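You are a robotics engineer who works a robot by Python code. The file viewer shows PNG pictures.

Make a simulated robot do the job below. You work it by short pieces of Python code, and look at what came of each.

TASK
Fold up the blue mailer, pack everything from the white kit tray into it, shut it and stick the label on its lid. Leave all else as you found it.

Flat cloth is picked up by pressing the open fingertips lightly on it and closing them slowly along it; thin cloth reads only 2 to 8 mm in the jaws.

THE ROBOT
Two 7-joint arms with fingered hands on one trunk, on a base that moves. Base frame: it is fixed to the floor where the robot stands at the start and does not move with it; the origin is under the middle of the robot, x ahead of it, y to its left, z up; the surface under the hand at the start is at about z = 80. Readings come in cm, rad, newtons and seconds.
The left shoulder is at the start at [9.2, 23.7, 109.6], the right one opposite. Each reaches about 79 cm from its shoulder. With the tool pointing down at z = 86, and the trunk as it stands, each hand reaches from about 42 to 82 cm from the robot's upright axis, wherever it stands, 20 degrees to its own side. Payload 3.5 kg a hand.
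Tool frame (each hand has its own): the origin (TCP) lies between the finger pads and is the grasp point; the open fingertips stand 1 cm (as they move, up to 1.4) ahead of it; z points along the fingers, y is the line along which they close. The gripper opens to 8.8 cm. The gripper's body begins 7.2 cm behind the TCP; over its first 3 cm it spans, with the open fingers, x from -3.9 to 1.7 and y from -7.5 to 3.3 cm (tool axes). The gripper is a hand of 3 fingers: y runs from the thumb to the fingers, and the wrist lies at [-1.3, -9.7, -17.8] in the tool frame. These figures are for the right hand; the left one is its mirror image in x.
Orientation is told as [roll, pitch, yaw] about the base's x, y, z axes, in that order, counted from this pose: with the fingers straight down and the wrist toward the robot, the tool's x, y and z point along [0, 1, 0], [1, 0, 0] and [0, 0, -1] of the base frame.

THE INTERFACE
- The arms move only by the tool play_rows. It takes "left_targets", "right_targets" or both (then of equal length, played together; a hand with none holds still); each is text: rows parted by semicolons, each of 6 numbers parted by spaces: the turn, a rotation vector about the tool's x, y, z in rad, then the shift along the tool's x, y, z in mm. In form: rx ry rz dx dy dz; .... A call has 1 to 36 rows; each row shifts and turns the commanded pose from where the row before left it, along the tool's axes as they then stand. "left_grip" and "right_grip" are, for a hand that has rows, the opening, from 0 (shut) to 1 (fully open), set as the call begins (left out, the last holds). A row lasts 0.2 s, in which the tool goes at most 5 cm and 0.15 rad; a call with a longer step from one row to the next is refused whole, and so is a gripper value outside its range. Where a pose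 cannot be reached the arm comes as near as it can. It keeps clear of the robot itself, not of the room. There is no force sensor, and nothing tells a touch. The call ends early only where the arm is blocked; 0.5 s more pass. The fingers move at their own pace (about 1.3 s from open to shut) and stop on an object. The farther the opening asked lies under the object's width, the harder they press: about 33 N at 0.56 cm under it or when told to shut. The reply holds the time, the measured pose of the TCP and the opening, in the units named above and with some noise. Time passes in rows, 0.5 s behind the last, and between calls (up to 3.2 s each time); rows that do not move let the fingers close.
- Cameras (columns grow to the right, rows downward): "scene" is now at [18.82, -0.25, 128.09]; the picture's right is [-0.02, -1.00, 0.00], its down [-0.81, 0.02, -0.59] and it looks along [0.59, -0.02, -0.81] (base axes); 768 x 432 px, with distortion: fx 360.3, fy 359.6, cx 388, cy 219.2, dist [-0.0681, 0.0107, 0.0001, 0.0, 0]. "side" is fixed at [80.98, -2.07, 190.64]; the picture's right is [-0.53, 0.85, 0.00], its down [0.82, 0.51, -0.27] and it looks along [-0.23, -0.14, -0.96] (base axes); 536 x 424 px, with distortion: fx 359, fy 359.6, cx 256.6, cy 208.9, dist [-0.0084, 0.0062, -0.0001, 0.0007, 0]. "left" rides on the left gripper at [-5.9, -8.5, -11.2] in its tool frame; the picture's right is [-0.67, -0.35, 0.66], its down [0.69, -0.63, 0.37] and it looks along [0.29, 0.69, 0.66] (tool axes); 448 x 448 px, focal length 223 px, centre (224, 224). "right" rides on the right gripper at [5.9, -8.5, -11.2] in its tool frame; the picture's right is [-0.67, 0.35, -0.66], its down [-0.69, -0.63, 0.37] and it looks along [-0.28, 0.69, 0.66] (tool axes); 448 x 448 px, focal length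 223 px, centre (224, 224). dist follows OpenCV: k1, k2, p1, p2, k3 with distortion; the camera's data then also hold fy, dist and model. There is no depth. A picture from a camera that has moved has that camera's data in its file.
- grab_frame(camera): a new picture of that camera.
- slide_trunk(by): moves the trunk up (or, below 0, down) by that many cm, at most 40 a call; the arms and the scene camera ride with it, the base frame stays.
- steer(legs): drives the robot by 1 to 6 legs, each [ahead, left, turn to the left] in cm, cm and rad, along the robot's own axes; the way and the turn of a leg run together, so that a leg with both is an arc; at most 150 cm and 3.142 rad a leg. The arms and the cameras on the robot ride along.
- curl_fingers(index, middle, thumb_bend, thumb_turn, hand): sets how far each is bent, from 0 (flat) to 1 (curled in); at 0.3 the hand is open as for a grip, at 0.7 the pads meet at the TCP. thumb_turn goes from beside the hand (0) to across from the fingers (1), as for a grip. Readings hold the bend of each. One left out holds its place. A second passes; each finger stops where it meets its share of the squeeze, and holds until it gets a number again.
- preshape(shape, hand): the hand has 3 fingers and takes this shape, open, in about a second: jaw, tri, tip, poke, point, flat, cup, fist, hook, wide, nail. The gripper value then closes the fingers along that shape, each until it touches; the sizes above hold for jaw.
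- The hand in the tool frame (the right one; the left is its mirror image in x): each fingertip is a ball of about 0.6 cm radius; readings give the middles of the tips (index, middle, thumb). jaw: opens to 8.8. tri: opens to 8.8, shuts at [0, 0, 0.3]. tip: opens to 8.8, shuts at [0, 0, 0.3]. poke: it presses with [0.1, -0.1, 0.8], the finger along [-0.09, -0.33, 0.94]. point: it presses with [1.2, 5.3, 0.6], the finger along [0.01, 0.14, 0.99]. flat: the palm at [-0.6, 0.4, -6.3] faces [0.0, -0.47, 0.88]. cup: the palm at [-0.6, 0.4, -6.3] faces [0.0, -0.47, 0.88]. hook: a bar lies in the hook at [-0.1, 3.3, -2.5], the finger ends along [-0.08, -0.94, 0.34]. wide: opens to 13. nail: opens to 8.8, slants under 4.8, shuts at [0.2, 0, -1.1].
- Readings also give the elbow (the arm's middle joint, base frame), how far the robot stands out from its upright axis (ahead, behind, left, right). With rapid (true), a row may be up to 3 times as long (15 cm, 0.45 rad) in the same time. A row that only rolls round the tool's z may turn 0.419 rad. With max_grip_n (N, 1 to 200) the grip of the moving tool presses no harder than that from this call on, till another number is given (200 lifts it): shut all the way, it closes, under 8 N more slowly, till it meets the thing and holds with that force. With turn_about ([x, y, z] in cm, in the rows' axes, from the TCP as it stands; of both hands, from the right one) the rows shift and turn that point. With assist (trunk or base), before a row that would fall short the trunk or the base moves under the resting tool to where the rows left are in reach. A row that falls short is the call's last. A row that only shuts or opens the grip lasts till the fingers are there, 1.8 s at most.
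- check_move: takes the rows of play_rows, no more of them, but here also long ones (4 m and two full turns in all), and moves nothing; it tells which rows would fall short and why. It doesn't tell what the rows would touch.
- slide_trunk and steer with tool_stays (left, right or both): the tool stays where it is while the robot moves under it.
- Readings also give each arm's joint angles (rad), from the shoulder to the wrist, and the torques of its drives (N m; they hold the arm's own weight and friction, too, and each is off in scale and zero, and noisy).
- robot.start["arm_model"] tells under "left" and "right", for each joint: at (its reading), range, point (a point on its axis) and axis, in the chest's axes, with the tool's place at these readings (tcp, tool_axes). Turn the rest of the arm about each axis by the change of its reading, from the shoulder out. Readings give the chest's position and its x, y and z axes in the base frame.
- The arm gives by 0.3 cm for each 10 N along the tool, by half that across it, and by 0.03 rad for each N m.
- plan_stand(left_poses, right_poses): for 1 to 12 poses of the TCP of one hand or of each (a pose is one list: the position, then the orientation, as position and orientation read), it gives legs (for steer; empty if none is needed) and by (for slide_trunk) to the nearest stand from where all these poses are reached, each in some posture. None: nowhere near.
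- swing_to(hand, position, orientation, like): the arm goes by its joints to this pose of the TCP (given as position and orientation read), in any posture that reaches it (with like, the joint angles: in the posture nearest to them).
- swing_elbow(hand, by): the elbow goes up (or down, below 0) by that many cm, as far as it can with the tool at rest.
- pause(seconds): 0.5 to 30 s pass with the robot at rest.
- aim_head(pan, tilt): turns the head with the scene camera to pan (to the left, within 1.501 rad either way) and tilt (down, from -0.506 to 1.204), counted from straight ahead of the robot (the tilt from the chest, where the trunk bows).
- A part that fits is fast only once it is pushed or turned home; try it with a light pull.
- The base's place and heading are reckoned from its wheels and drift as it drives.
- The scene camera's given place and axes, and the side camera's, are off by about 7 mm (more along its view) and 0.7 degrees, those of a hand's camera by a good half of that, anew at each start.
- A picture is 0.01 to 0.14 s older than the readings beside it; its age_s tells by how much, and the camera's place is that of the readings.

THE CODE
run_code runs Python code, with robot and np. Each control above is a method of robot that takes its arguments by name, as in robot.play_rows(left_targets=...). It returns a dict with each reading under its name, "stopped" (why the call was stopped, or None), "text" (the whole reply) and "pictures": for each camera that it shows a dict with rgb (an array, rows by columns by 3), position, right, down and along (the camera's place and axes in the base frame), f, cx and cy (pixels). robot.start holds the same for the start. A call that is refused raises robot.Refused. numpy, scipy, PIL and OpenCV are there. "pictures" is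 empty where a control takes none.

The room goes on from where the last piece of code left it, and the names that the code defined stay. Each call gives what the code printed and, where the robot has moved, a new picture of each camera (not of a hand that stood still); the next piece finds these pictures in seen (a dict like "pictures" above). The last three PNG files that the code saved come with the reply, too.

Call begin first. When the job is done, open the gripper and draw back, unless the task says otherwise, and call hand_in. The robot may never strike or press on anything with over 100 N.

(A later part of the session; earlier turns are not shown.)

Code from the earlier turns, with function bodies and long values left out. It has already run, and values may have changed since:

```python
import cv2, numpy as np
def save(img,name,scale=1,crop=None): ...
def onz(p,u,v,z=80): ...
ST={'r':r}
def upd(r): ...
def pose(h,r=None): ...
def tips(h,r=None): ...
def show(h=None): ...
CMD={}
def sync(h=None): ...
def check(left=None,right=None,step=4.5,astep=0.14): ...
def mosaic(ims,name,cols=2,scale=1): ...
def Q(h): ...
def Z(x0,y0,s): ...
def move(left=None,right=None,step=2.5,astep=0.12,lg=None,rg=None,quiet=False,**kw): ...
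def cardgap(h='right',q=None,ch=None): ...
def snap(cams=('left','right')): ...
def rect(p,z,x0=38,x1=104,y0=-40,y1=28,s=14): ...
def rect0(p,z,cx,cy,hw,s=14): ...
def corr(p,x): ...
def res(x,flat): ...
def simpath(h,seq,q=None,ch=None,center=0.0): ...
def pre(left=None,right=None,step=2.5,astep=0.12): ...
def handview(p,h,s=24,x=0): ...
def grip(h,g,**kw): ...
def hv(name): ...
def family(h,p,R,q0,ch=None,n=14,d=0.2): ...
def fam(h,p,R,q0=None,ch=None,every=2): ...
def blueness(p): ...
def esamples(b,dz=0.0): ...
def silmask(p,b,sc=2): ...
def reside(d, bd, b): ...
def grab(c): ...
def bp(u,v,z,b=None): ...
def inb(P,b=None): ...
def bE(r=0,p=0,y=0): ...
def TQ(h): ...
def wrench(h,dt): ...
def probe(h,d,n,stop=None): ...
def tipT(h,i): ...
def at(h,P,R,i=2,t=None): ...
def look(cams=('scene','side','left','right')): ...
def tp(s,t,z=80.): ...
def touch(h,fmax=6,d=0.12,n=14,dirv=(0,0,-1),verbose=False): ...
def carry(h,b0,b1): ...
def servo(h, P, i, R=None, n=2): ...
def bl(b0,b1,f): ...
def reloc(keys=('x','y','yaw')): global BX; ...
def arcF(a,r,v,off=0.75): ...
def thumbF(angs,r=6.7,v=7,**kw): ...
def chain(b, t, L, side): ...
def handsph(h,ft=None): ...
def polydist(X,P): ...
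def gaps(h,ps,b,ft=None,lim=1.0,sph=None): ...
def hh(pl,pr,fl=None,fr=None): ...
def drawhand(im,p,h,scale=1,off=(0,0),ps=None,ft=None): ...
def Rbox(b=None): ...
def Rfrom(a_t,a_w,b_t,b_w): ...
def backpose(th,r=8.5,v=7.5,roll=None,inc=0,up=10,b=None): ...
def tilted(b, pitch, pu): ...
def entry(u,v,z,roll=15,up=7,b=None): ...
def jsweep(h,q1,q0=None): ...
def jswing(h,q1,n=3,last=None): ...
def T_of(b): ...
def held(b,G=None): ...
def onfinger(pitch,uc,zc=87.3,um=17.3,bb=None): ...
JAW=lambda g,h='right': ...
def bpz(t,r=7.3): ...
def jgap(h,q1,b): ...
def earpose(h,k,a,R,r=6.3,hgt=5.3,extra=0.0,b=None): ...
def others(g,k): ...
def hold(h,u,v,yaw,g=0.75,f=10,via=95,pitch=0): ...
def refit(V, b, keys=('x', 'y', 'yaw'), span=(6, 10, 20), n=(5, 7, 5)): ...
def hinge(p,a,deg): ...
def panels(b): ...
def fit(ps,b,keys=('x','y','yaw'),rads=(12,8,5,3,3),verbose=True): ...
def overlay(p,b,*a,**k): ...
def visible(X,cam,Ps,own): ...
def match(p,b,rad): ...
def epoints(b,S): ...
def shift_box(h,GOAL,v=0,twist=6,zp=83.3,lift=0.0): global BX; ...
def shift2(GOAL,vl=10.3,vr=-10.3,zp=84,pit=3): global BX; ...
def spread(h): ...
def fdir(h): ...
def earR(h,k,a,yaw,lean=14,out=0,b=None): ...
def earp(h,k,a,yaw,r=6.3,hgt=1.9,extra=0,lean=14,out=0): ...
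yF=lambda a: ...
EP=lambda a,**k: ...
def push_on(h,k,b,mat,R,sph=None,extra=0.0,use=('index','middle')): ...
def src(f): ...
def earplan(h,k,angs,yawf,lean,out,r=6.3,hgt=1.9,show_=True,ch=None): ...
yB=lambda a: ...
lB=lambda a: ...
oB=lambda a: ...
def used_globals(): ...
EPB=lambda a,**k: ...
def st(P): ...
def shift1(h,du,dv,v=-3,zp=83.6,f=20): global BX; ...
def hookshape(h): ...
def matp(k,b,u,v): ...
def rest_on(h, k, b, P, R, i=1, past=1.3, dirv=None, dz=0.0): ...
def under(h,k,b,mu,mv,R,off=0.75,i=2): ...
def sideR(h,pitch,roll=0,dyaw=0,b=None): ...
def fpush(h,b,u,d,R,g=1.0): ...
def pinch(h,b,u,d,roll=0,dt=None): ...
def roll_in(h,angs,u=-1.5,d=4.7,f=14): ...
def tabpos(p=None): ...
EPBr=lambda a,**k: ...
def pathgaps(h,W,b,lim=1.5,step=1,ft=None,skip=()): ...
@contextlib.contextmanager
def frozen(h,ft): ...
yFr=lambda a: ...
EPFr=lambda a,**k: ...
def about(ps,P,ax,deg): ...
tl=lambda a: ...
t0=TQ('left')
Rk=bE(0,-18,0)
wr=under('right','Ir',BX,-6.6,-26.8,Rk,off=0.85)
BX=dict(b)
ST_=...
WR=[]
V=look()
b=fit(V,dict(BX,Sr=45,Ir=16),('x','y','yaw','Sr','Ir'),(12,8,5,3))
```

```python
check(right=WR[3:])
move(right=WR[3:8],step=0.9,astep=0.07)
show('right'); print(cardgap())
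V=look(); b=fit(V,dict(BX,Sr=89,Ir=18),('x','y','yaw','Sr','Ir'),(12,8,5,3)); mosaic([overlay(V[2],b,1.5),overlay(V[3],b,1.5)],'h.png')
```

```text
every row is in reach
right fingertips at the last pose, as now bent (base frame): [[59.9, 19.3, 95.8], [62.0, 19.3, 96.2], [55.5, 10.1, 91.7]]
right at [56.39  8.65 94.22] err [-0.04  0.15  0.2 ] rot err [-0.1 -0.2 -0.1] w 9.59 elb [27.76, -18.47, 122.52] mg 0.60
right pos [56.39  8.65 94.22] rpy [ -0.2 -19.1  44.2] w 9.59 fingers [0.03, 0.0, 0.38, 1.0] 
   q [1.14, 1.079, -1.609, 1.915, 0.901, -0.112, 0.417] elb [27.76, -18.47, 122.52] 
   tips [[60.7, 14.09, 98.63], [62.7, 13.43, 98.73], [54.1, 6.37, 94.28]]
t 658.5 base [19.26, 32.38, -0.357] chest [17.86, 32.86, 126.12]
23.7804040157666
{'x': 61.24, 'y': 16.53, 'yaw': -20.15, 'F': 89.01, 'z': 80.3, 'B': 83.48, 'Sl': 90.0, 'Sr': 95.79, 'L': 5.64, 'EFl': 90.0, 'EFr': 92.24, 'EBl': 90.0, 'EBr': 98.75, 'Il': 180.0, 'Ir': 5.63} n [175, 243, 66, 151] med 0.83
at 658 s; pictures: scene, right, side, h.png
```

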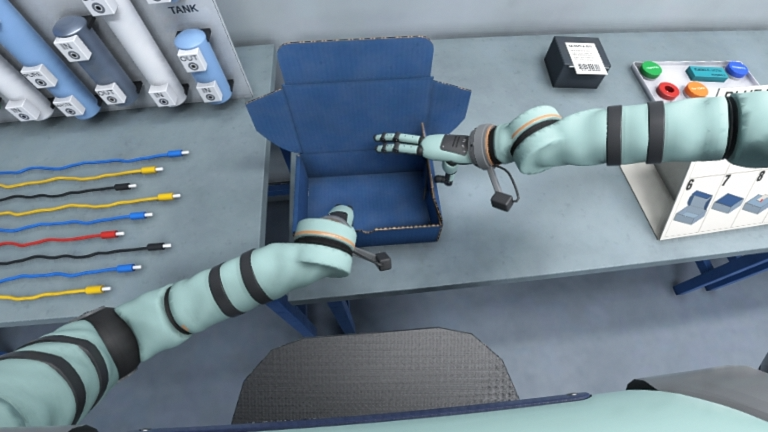

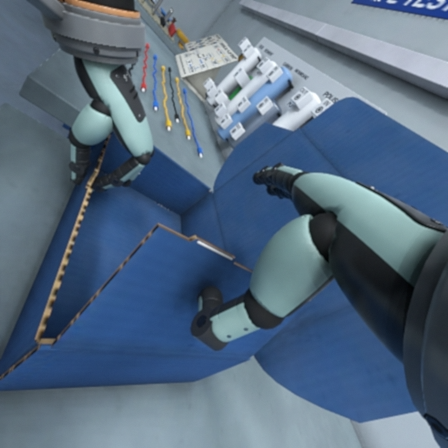

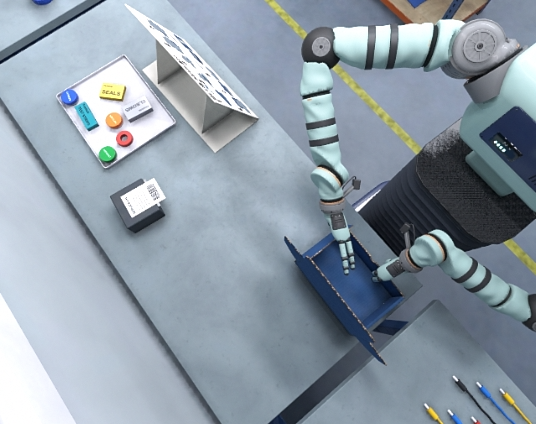

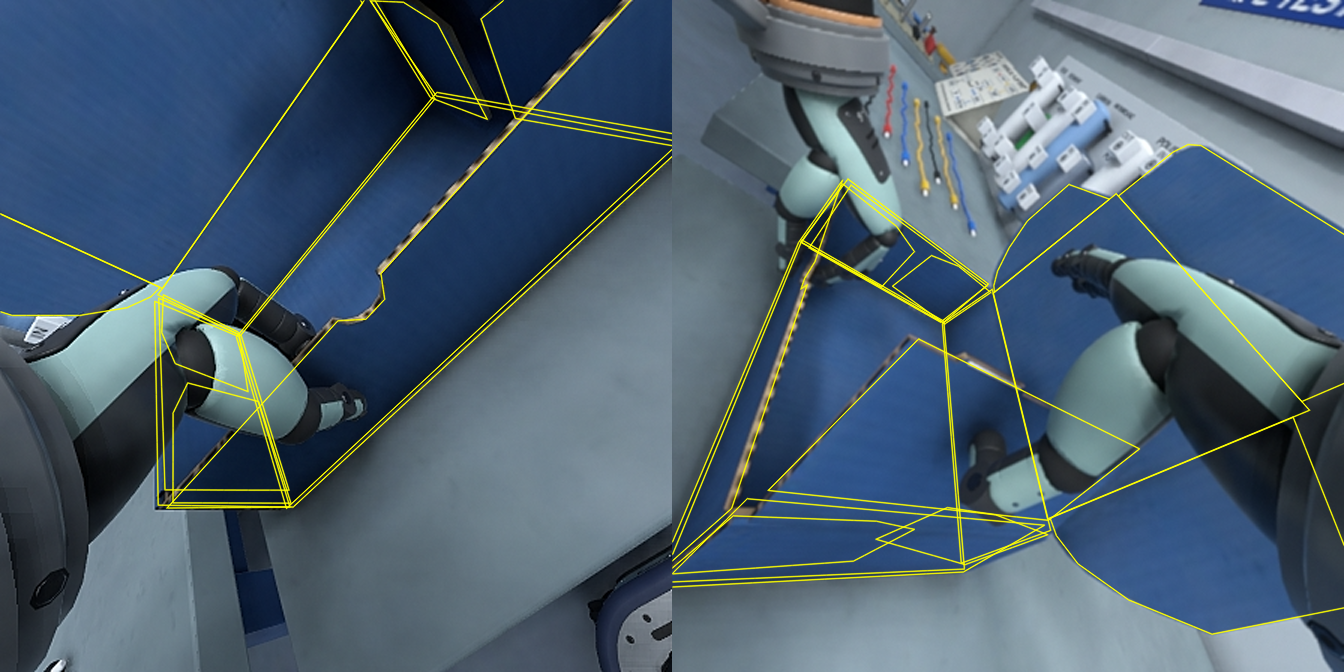

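```python
BX=dict(BX,x=b['x'],y=b['y'],yaw=b['yaw'],Sr=90)
WR=[under('right','Ir',dict(BX,Sr=s_,Ir=i_),u_,-26.8,bE(0,-19,-y_)) for s_,i_,y_,u_ in ST_[8:]]
WR2=[under('right','Ir',dict(BX,Sr=s_,Ir=i_),-2.5,-26.8,bE(0,-20,82)) for s_,i_ in ((88,52),(80,44),(72,38),(64,32),(56,26),(50,22))]
WR2.append((WR2[-1][0]+Rbox()@[0,-3,0.5],WR2[-1][1]))
pre(right=WR+WR2)
move(right=WR,step=0.7,astep=0.07)
V=look(); b=fit(V,dict(BX,Sr=90,Ir=66),('x','y','yaw','Sr','Ir'),(10,6,3))
move(right=WR2,step=0.9,astep=0.07)
V=look(); b=fit(V,dict(BX,Sr=62,Ir=25),('x','y','yaw','Sr','Ir'),(20,12,6,3)); mosaic([overlay(V[2],b,1.5),overlay(V[3],b,1.5)],'h.png'); show('right'); print(cardgap())
```

```text
pre right maxerr 0.00 min margin 0.17 card 17.3 qend [ 1.56  1.03 -2.4   1.58  0.43  0.85  0.36]
right at [57.13 12.87 91.53] err [-0.08  0.14  0.05] rot err [-0.1 -0.   0.1] w 9.51 elb [36.0, -13.16, 126.61] mg 0.50
{'x': 61.37, 'y': 16.74, 'yaw': -20.69, 'F': 89.01, 'z': 80.3, 'B': 83.48, 'Sl': 90.0, 'Sr': 86.57, 'L': 5.64, 'EFl': 90.0, 'EFr': 92.24, 'EBl': 90.0, 'EBr': 98.75, 'Il': 180.0, 'Ir': 70.35} n [142, 242, 72, 96] med 0.75
right at [52.17 -1.91 92.36] err [-0.04  0.1   0.18] rot err [ 0.  -0.3  0. ] w 9.47 elb [29.26, -17.79, 128.97] mg 0.32
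{'x': 61.38, 'y': 16.64, 'yaw': -20.52, 'F': 89.01, 'z': 80.3, 'B': 83.48, 'Sl': 90.0, 'Sr': 62.47, 'L': 5.64, 'EFl': 90.0, 'EFr': 92.24, 'EBl': 90.0, 'EBr': 98.75, 'Il': 180.0, 'Ir': 25.28} n [159, 255, 65, 170] med 0.7
right pos [52.17 -1.91 92.36] rpy [ -0.2 -20.2  61.9] w 9.47 fingers [0.03, 0.0, 0.38, 1.0] 
   q [1.487, 1.105, -2.241, 1.607, 0.276, 0.773, 0.501] elb [29.26, -17.79, 128.97] 
   tips [[54.59, 4.51, 96.89], [56.69, 4.49, 97.01], [50.58, -4.77, 92.4]]
t 665.9 base [19.26, 32.38, -0.355] chest [17.85, 32.83, 125.79]
17.3564610427736
at 666 s; pictures: scene, right, side, h.png
```

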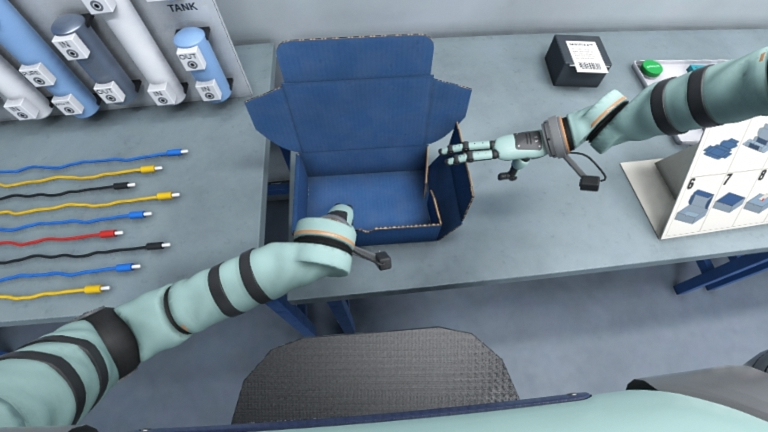

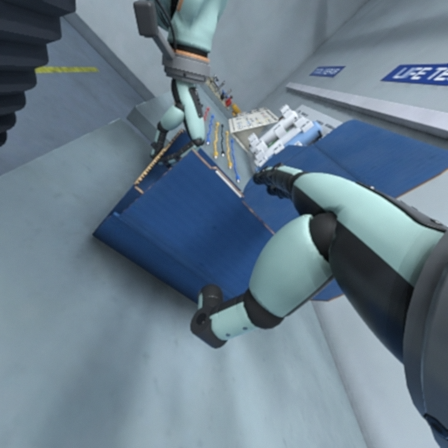

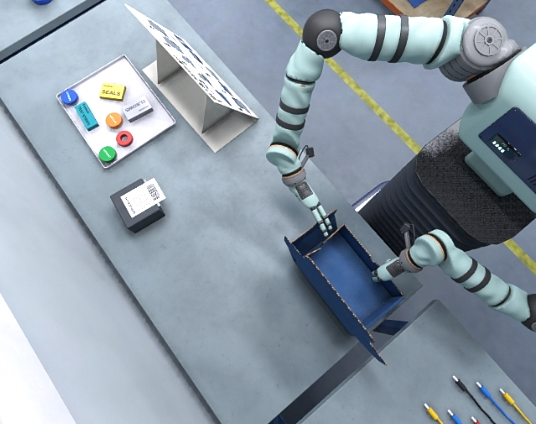

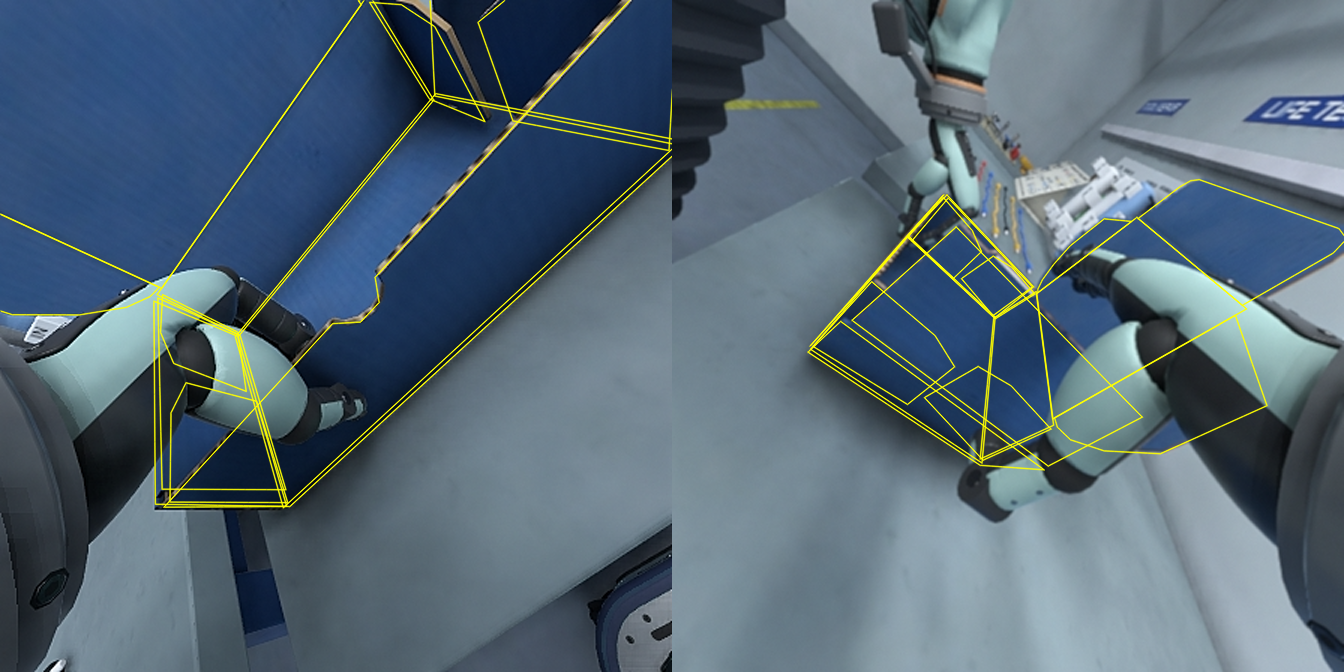

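```python
BX=dict(b)
move(left=[CMD['left'][0]+[0,0,0.9]],quiet=True); grip('left',0.45,max_grip_n=200)
WL=[CMD['left'][0]+[0,0,10],(bp(-0.5,6,96),bE(0,0,-70))]
print(hh(WL[1],pose('right')))
move(left=WL,lg=0.6,quiet=True)
hold('left',-0.5,6,-70,f=16)
V=look(); BX=fit(V,BX,('x','y','yaw','Sr','Ir','F','B','L'),(8,5,3))
seq=[]
for s_,i_,p_ in ((63,25,-35),(75,35,-38),(88,45,-42),(90,60,-44),(90,75,-45),(90,90,-45)):
    bb=dict(BX,Sr=s_,Ir=i_); w=fpush('right',bb,-1.0,5.0,sideR('right',p_)); seq.append((w,1.0,bb))
for i_ in (90,105,120,135,150,165,180):
    bb=dict(BX,Sr=90,Ir=i_); w,g=pinch('right',bb,-1.0,4.7); seq.append((w,g,bb))
w0=seq[0][0]; wpre=(w0[0]+Rbox()@[0,-3.5,1.5],w0[1])
WR=[CMD['right'][0]+Rbox()@[0,-5,1.0],wpre]
pre(right=WR+[s[0] for s in seq]); check(right=WR+[s[0] for s in seq])
fam('right',*seq[5][0])
```

```text
(14.1, 'middle', 'middletip')
hold gaps {}
left touch: cmd [63.01 22.44 80.52] tipz [80.84 80.87 80.92] F [-0.7  2.9 17. ] steps 6
{'x': 61.35, 'y': 16.53, 'yaw': -20.55, 'F': 88.63, 'z': 80.3, 'B': 85.02, 'Sl': 90.0, 'Sr': 62.82, 'L': 3.49, 'EFl': 90.0, 'EFr': 92.24, 'EBl': 90.0, 'EBr': 98.75, 'Il': 180.0, 'Ir': 24.69} n [213, 246, 33, 174] med 0.62
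pre right maxerr 0.00 min margin 0.15 card 9.2 qend [ 1.56  0.61 -2.41  1.41  0.38  0.49  0.73]
every row is in reach
right fingertips at the last pose, as now bent (base frame): [[57.8, 12.9, 85.8], [59.9, 13.2, 85.6], [54.9, 2.4, 85.0]]
right [56.22  6.35 86.02] [ -0. -45.  69.]
    [ 0.44  0.38 -0.27  0.99 -1.7   1.69  0.83] mg 0.78 card 21.6 [ 24.  -5. 101.]
    [ 0.48  0.48 -0.49  0.99 -1.42  1.55  0.83] mg 0.88 card 21.0 [ 24.  -7. 103.]
    [ 0.55  0.58 -0.72  1.   -1.14  1.44  0.79] mg 0.96 card 20.3 [ 25.  -9. 105.]
    [ 0.63  0.65 -0.96  1.   -0.86  1.35  0.71] mg 0.97 card 19.8 [ 26. -11. 107.]
    [ 0.73  0.71 -1.2   1.   -0.59  1.3   0.61] mg 0.97 card 19.4 [ 27. -12. 109.]
    [ 0.84  0.73 -1.45  1.01 -0.33  1.29  0.49] mg 0.97 card 19.4 [ 29. -13. 111.]
    [ 0.95  0.73 -1.71  1.01 -0.08  1.31  0.35] mg 0.86 card 19.6 [ 31. -13. 113.]
    [ 1.07  0.7  -1.96  1.    0.15  1.37  0.21] mg 0.60 card 20.1 [ 33. -12. 115.]
    [ 1.17  0.64 -2.22  1.    0.37  1.47  0.06] mg 0.34 card 20.8 [ 35. -11. 116.]
    [ 1.26  0.55 -2.49  0.99  0.57  1.6  -0.07] mg 0.08 card 21.7 [ 37.  -9. 117.]
at 677 s; pictures: scene, left, side
```

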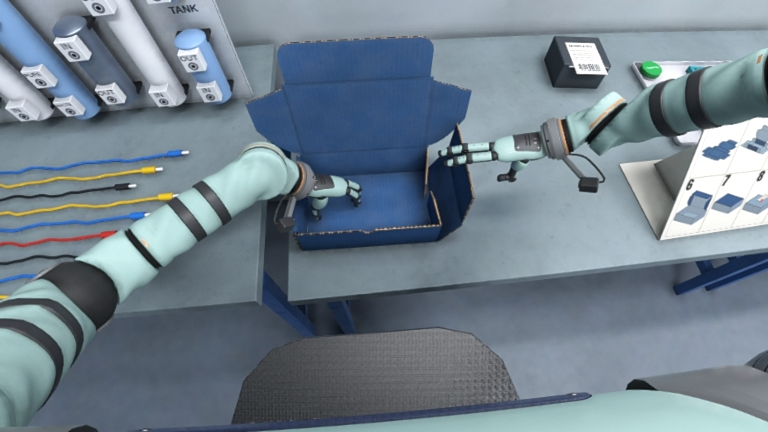

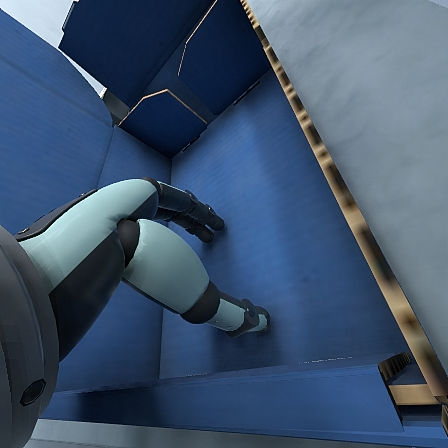

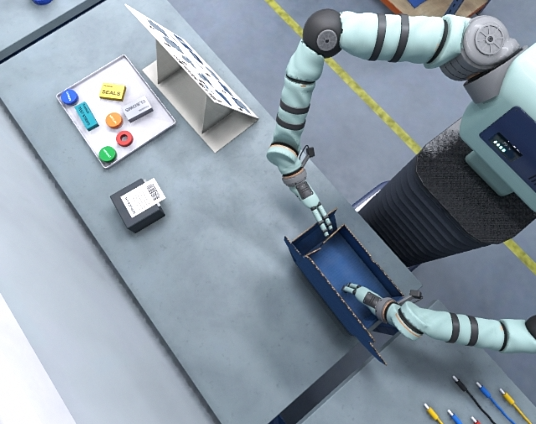

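```python
upd(robot.swing_elbow(hand='right',by=-9)); show('right'); print(cardgap())
pre(right=WR+[s[0] for s in seq])
move(right=WR,step=2,astep=0.08); print(cardgap())
upd(robot.preshape(shape='jaw',hand='right')); grip('right',1.0); upd(robot.pause(seconds=0.5)); print(ST['r']['right_fingertips'])
move(right=[s[0] for s in seq[:6]],step=0.8,astep=0.06)
V=look(); b=fit(V,dict(BX,Sr=89,Ir=88),('x','y','yaw','Sr','Ir'),(10,6,3)); mosaic([overlay(V[2],b,1.5),overlay(V[3],b,1.5)],'h.png'); show('right')
```

```text
right pos [52.11 -1.87 92.39] rpy [  0. -20.  62.] w 9.47 fingers [0.03, 0.0, 0.38, 1.0] 
   q [0.888, 1.199, -1.337, 1.609, -0.719, 0.787, 1.244] elb [21.55, -19.89, 120.27] 
   tips [[54.53, 4.56, 96.9], [56.63, 4.55, 97.01], [50.53, -4.74, 92.44]]
t 678.5 base [19.26, 32.38, -0.355] chest [17.77, 32.79, 126.1]
16.70690448742548
pre right maxerr 0.01 min margin 0.75 card 9.1 qend [ 1.23  0.81 -1.81  1.43 -0.92  0.56  1.64]
right at [51.33 -6.58 91.76] err [ 0.04  0.24 -0.02] rot err [ 0.  -0.3  0.1] w 9.47 elb [22.28, -18.77, 116.28] mg 1.14
9.32481689787518
[[0.51, 5.0, 0.19], [-0.95, 4.98, 0.39], [-0.02, -5.14, 0.1]]
right at [56.08  6.43 86.24] err [-0.14  0.08  0.22] rot err [ 0.4 -0.2  0.4] w 8.04 elb [26.98, -12.43, 108.76] mg 0.98
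{'x': 61.18, 'y': 16.33, 'yaw': -20.33, 'F': 88.63, 'z': 80.3, 'B': 85.02, 'Sl': 90.0, 'Sr': 88.91, 'L': 3.49, 'EFl': 90.0, 'EFr': 92.24, 'EBl': 90.0, 'EBr': 98.75, 'Il': 180.0, 'Ir': 86.1} n [181, 273, 37, 53] med 0.84
right pos [56.08  6.43 86.24] rpy [ -0.1 -45.4  70. ] w 8.04 jaw [0.3, 0.29, 0.35, 0.97] 
   q [0.724, 0.709, -1.192, 1.019, -0.602, 1.299, 0.616] elb [26.98, -12.43, 108.76] 
   tips [[56.79, 10.01, 89.7], [58.18, 9.63, 89.7], [54.89, 3.1, 82.51]]
t 687.8 base [19.26, 32.38, -0.355] chest [17.78, 32.71, 126.08]
at 688 s; pictures: scene, right, side, h.png
```

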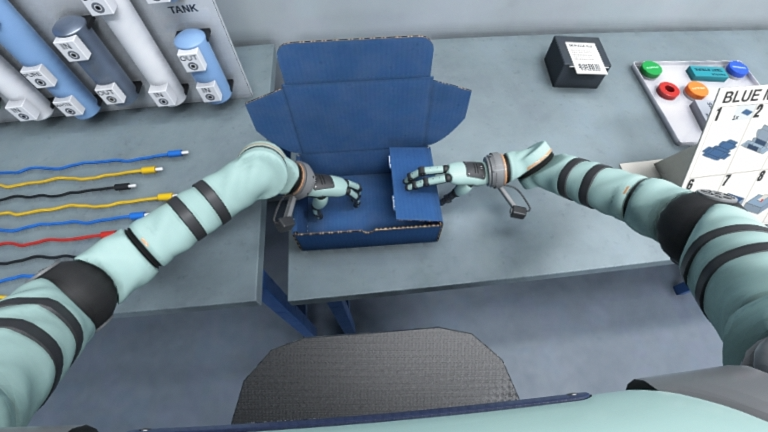

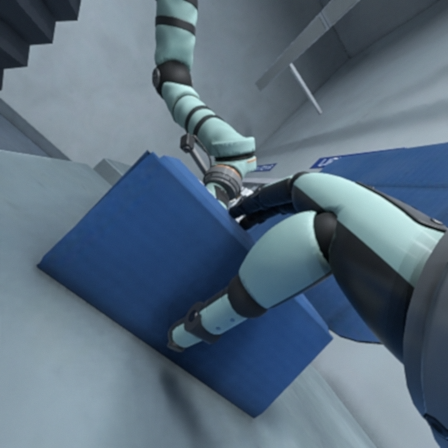

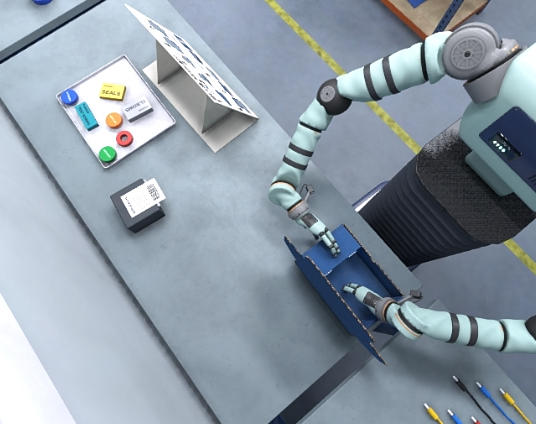

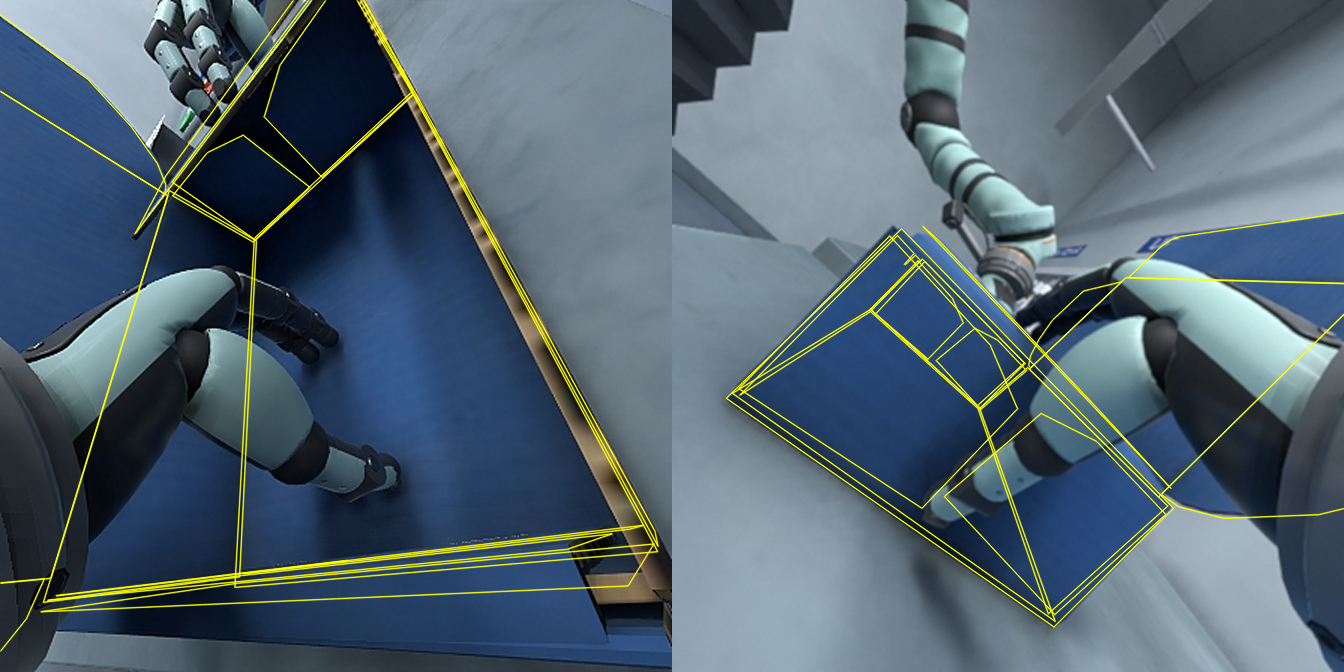

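```python
roll_in('right',(92,102,112,122,132,142,152,161,169),u=-1.0)
V=look(); b=fit(V,dict(BX,Sr=89,Ir=167),('x','y','yaw','Sr','Ir'),(8,5,3)); save(V[2],'h.png',4,crop=(60,0,340,200))
```

```text
92 g 0.79 want w 6.97 w 7.12 [0.35, 0.35, 0.4, 0.98] err [-0.09  0.07  0.04]
102 g 0.73 want w 6.43 w 6.94 [0.38, 0.38, 0.41, 0.99] err [-0.15  0.05  0.1 ]
112 g 0.66 want w 5.85 w 6.03 [0.42, 0.42, 0.45, 0.99] err [-0.11 -0.    0.16]
122 g 0.59 want w 5.22 w 5.64 [0.43, 0.43, 0.46, 1.0] err [-0.18  0.14  0.12]
132 g 0.52 want w 4.54 w 5.17 [0.45, 0.45, 0.47, 1.0] err [-0.12  0.03  0.18]
142 g 0.43 want w 3.82 w 4.52 [0.48, 0.47, 0.5, 1.0] err [-0.15  0.05  0.17]
152 g 0.35 want w 3.07 w 4.04 [0.51, 0.5, 0.53, 1.0] err [-0.02  0.05  0.09]
161 g 0.27 want w 2.37 w 3.01 [0.57, 0.56, 0.58, 1.0] err [-0.08  0.14  0.08]
169 g 0.20 want w 1.73 w 2.32 [0.61, 0.6, 0.61, 1.0] err [-0.02  0.14  0.13]
{'x': 61.25, 'y': 16.66, 'yaw': -20.54, 'F': 88.63, 'z': 80.3, 'B': 85.02, 'Sl': 90.0, 'Sr': 87.41, 'L': 3.49, 'EFl': 90.0, 'EFr': 92.24, 'EBl': 90.0, 'EBr': 98.75, 'Il': 180.0, 'Ir': 188.25} n [180, 258, 26, 74] med 0.69
at 698 s; pictures: scene, right, side, h.png
```

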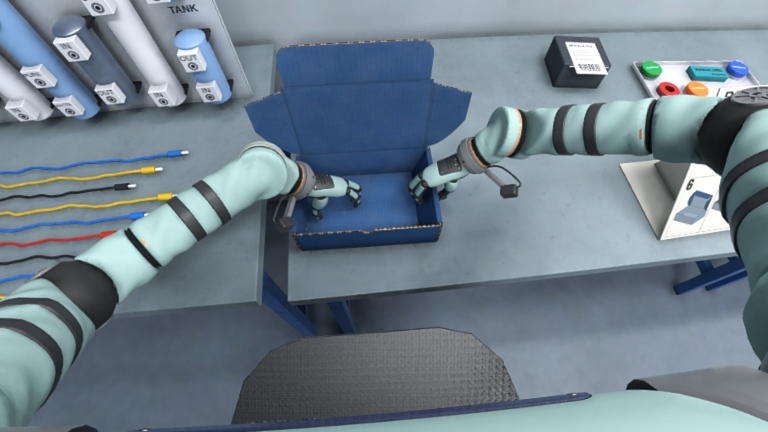

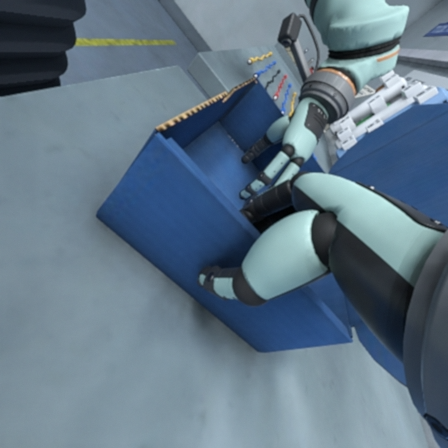

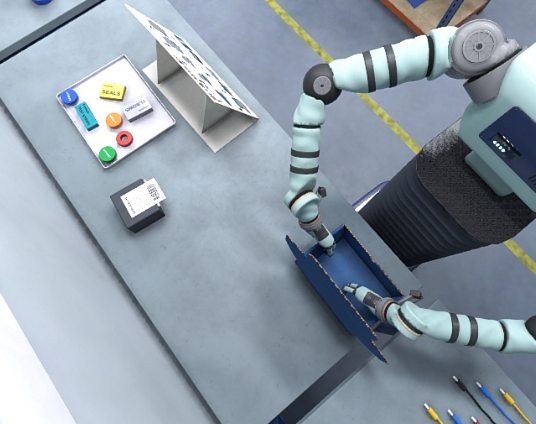

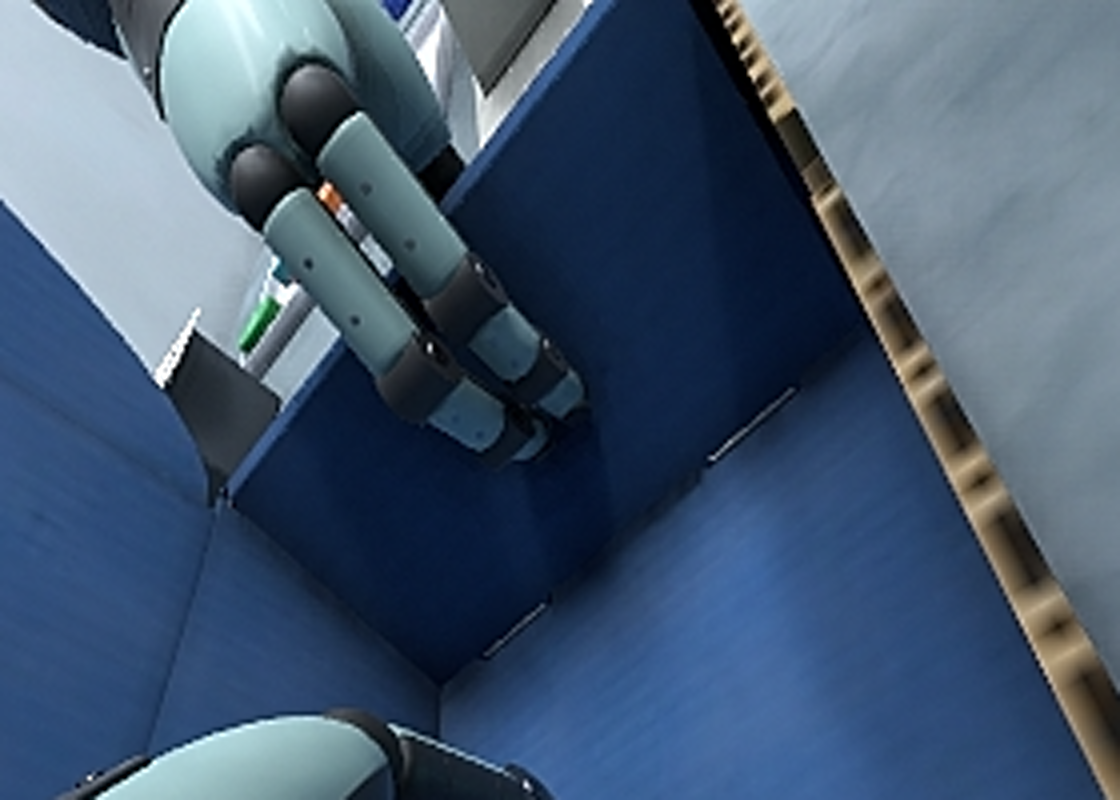

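```python
zz=Z(60,0,4); print([inb(onz(V[2],*zz(*uv),80.45)) for uv in ((487,657),(547,603),(712,458),(795,390))])
grip('right',0.30,max_grip_n=200)
move(right=[(bp(-0.8,-12.2,82.8),sideR('right',3))],step=0.5,quiet=True); print(inb(tips('right')))
grip('right',0.0); upd(robot.pause(seconds=0.7)); print(ST['r']['right_gripper_width'],inb(tips('right')))
p=grab('left'); save(p,'h.png',4,crop=(60,0,340,200))
```

```text
[array([ 5.76, -9.87, 80.45]), array([ 3.04, -9.96, 80.45]), array([ -3.24, -10.03,  80.45]), array([-5.83, -9.88, 80.45])]
[[ -1.27  -9.98  82.66]
 [  0.03  -9.98  82.77]
 [ -0.94 -13.66  82.91]]
1.16 [[ -1.41 -11.37  82.72]
 [ -0.1  -11.28  82.81]
 [ -1.02 -12.88  82.83]]
at 702 s; pictures: scene, right, side, h.png
```

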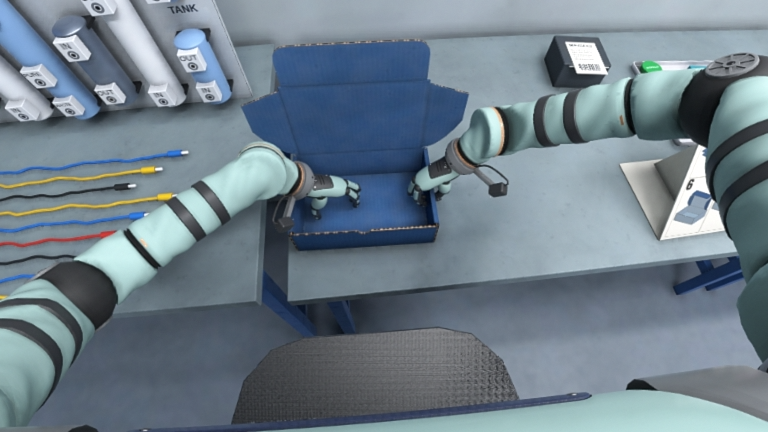

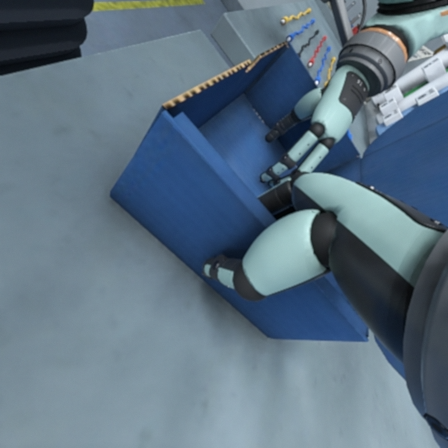

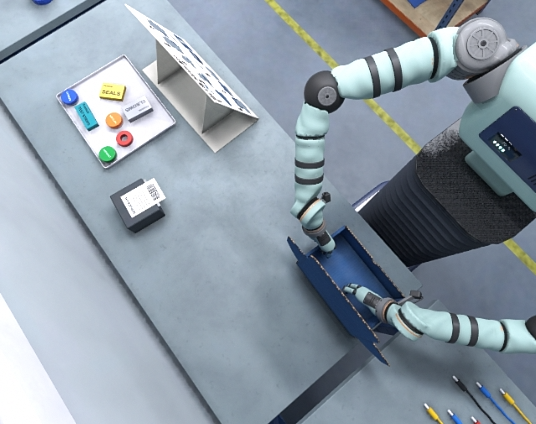

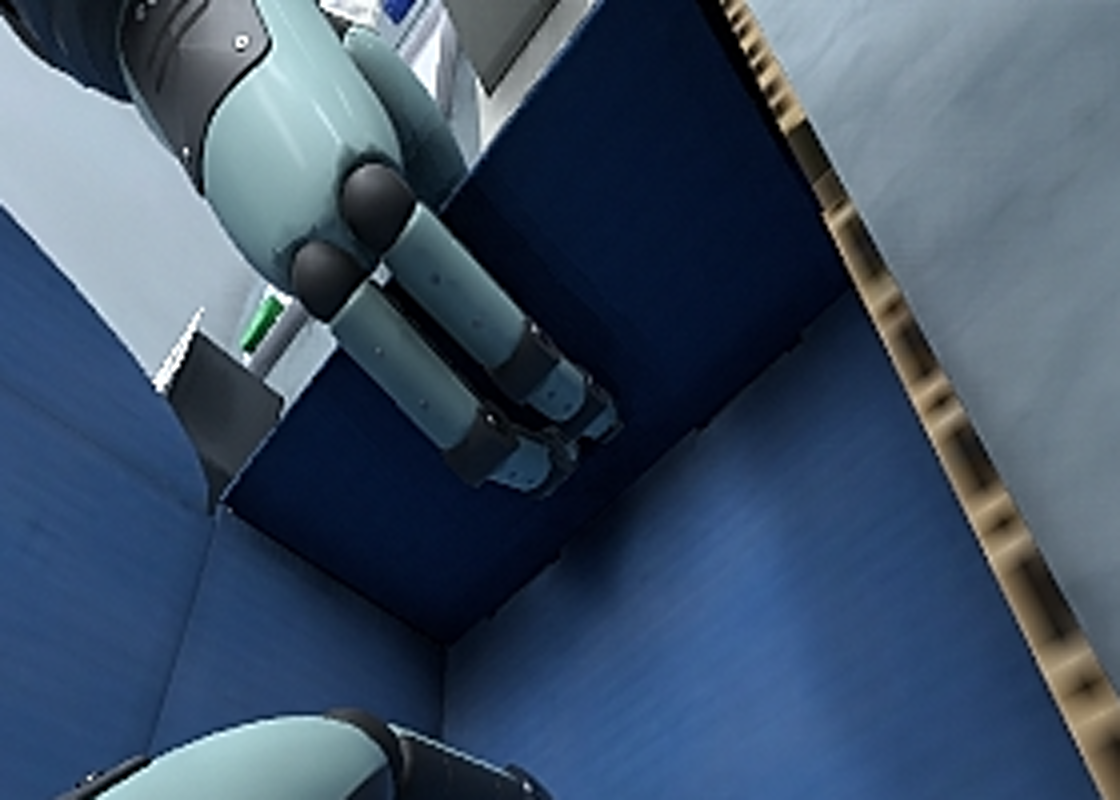

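```python
move(right=[(bp(-0.8,-12.3,82.7),sideR('right',0))],step=0.5,quiet=True)
grip('right',0.45)
move(right=[CMD['right'][0]+[0,0,9]],step=1.2,quiet=True)
p=grab('left'); a_=np.clip(p['rgb'].astype(float)*1.8,0,255).astype(np.uint8); save(a_,'a.png',5,crop=(130,30,330,190))
move(left=[CMD['left'][0]+[0,0,3]],step=1,quiet=True)
V=look(); b=fit(V,dict(BX,Sr=90,Ir=180,EFr=90,EBr=90,B=88,L=1),('x','y','yaw','F','B','L'),(8,5,3)); save(overlay(V[0],b,1),'s.png',3,crop=(230,20,500,270))
```

```text
{'x': 61.58, 'y': 17.09, 'yaw': -20.53, 'F': 87.86, 'z': 80.3, 'B': 90.07, 'Sl': 90.0, 'Sr': 90.0, 'L': -1.42, 'EFl': 90.0, 'EFr': 90.0, 'EBl': 90.0, 'EBr': 90.0, 'Il': 180.0, 'Ir': 180.0} n [171, 241, 82, 91] med 0.83
at 708 s; pictures: scene, right, left, side, a.png, s.png
```

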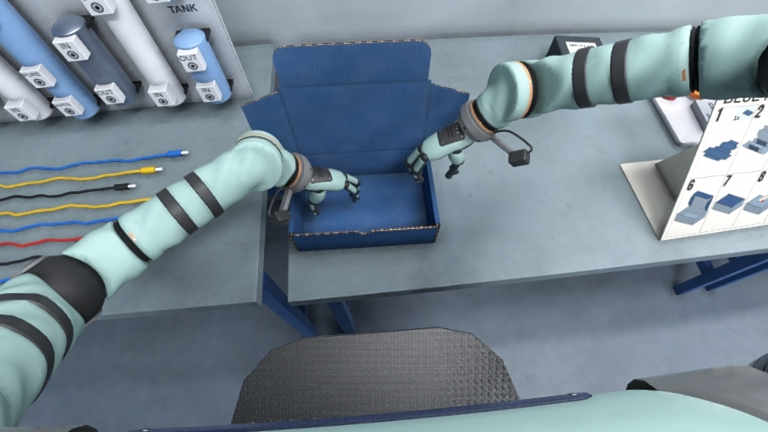

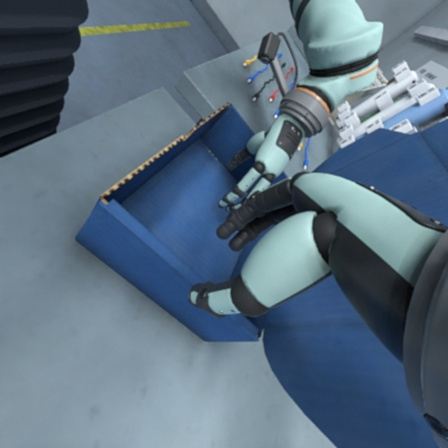

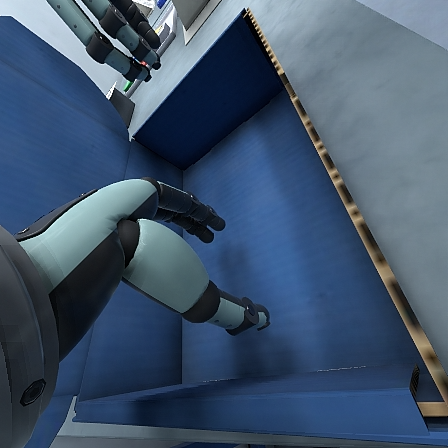

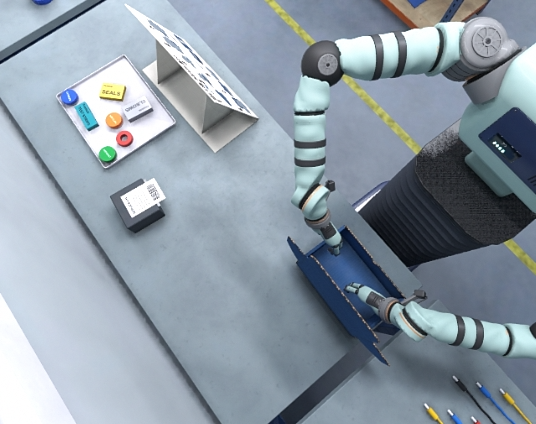

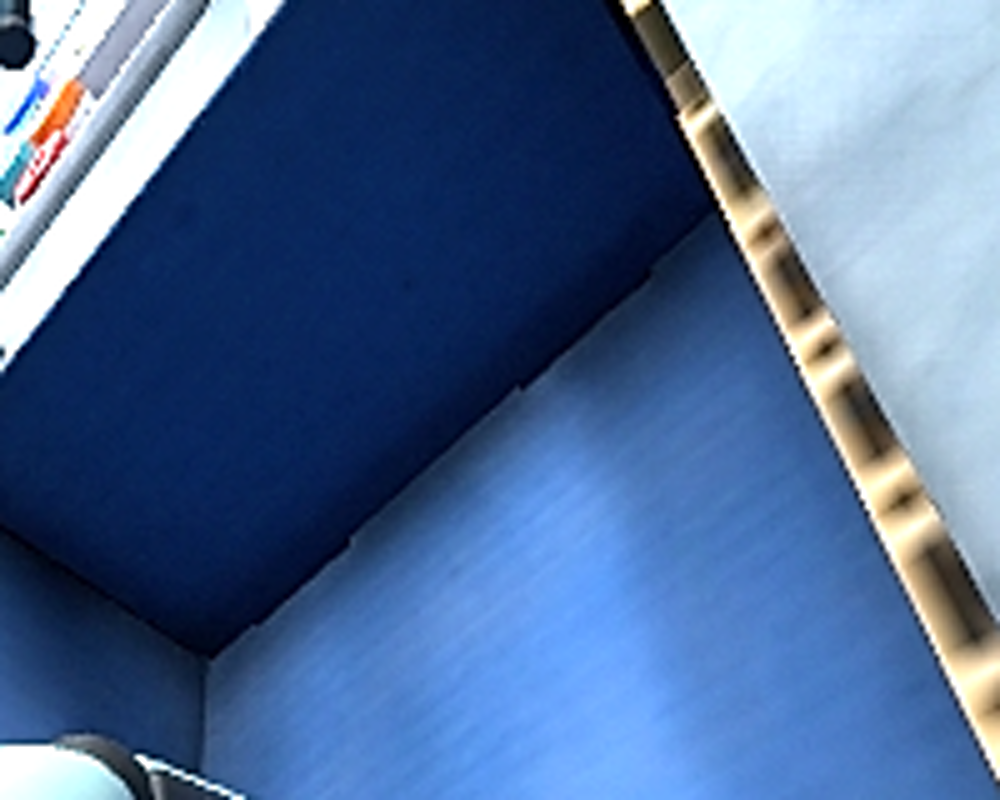

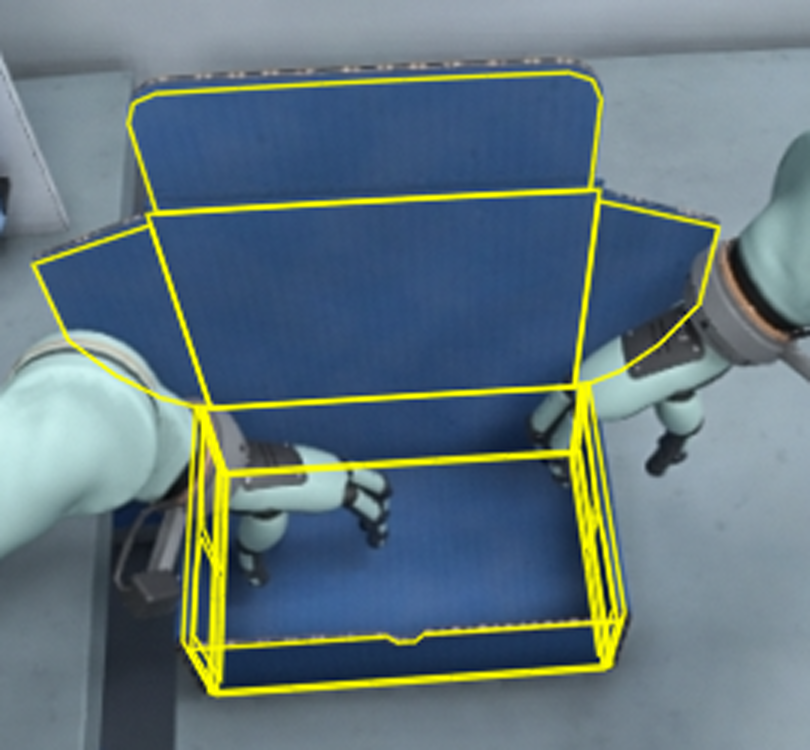

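```python
BX=dict(b); print(st(bp(0,0,80)))
move(right=[(bp(1.5,-12.7,92),sideR('right',0)),(bp(1.5,-12.7,84.5),sideR('right',0))],quiet=True)
grip('right',0.0,max_grip_n=20); print(ST['r']['right_gripper_width'])
move(right=[CMD['right'][0]+[0,0,0.2]],quiet=True)
pl0=pose('right')[0].copy()
r=upd(robot.steer(legs=[[0.0,-9,0]])); sync(); print(r['robot x, y, heading'],pose('right')[0]-pl0)
d_=pose('right')[0]-pl0
move(right=[CMD['right'][0]-[0,0,0.2]],quiet=True)
grip('right',0.45,max_grip_n=200)
move(right=[CMD['right'][0]+[0,0,10]],left=[CMD['left'][0]+[0,0,11]],quiet=True)
BX=dict(BX,x=BX['x']+d_[0],y=BX['y']+d_[1])
BX=fit([grab('scene')],BX,('x','y','yaw'),(14,10,6,3)); V=reloc(); print(st(bp(0,0,80)))
upd(robot.aim_head(pan=-0.95,tilt=0.62)); p=grab('scene'); save(p,'s.png',2)
```

```text
[14.8 17.2]
0.55
[16.02, 23.64, -0.352] [-3.23 -8.64 -0.1 ]
{'x': 56.42, 'y': 9.32, 'yaw': -11.75, 'F': 87.86, 'z': 80.3, 'B': 90.07, 'Sl': 90.0, 'Sr': 90.0, 'L': -1.42, 'EFl': 90.0, 'EFr': 90.0, 'EBl': 90.0, 'EBr': 90.0, 'Il': 180.0, 'Ir': 180.0} n [166] med 0.66
{'x': 56.34, 'y': 9.35, 'yaw': -11.56, 'F': 87.86, 'z': 80.3, 'B': 90.07, 'Sl': 90.0, 'Sr': 90.0, 'L': -1.42, 'EFl': 90.0, 'EFr': 90.0, 'EBl': 90.0, 'EBr': 90.0, 'Il': 180.0, 'Ir': 180.0} n [174, 116, 93] med 0.75
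{'x': 56.08, 'y': 8.81, 'yaw': -11.6, 'F': 87.86, 'z': 80.3, 'B': 90.07, 'Sl': 90.0, 'Sr': 90.0, 'L': -1.42, 'EFl': 90.0, 'EFr': 90.0, 'EBl': 90.0, 'EBr': 90.0, 'Il': 180.0, 'Ir': 180.0} n [225] med 0.28
[23.9 14.8]
at 720 s; pictures: scene, right, left, side, s.png
```

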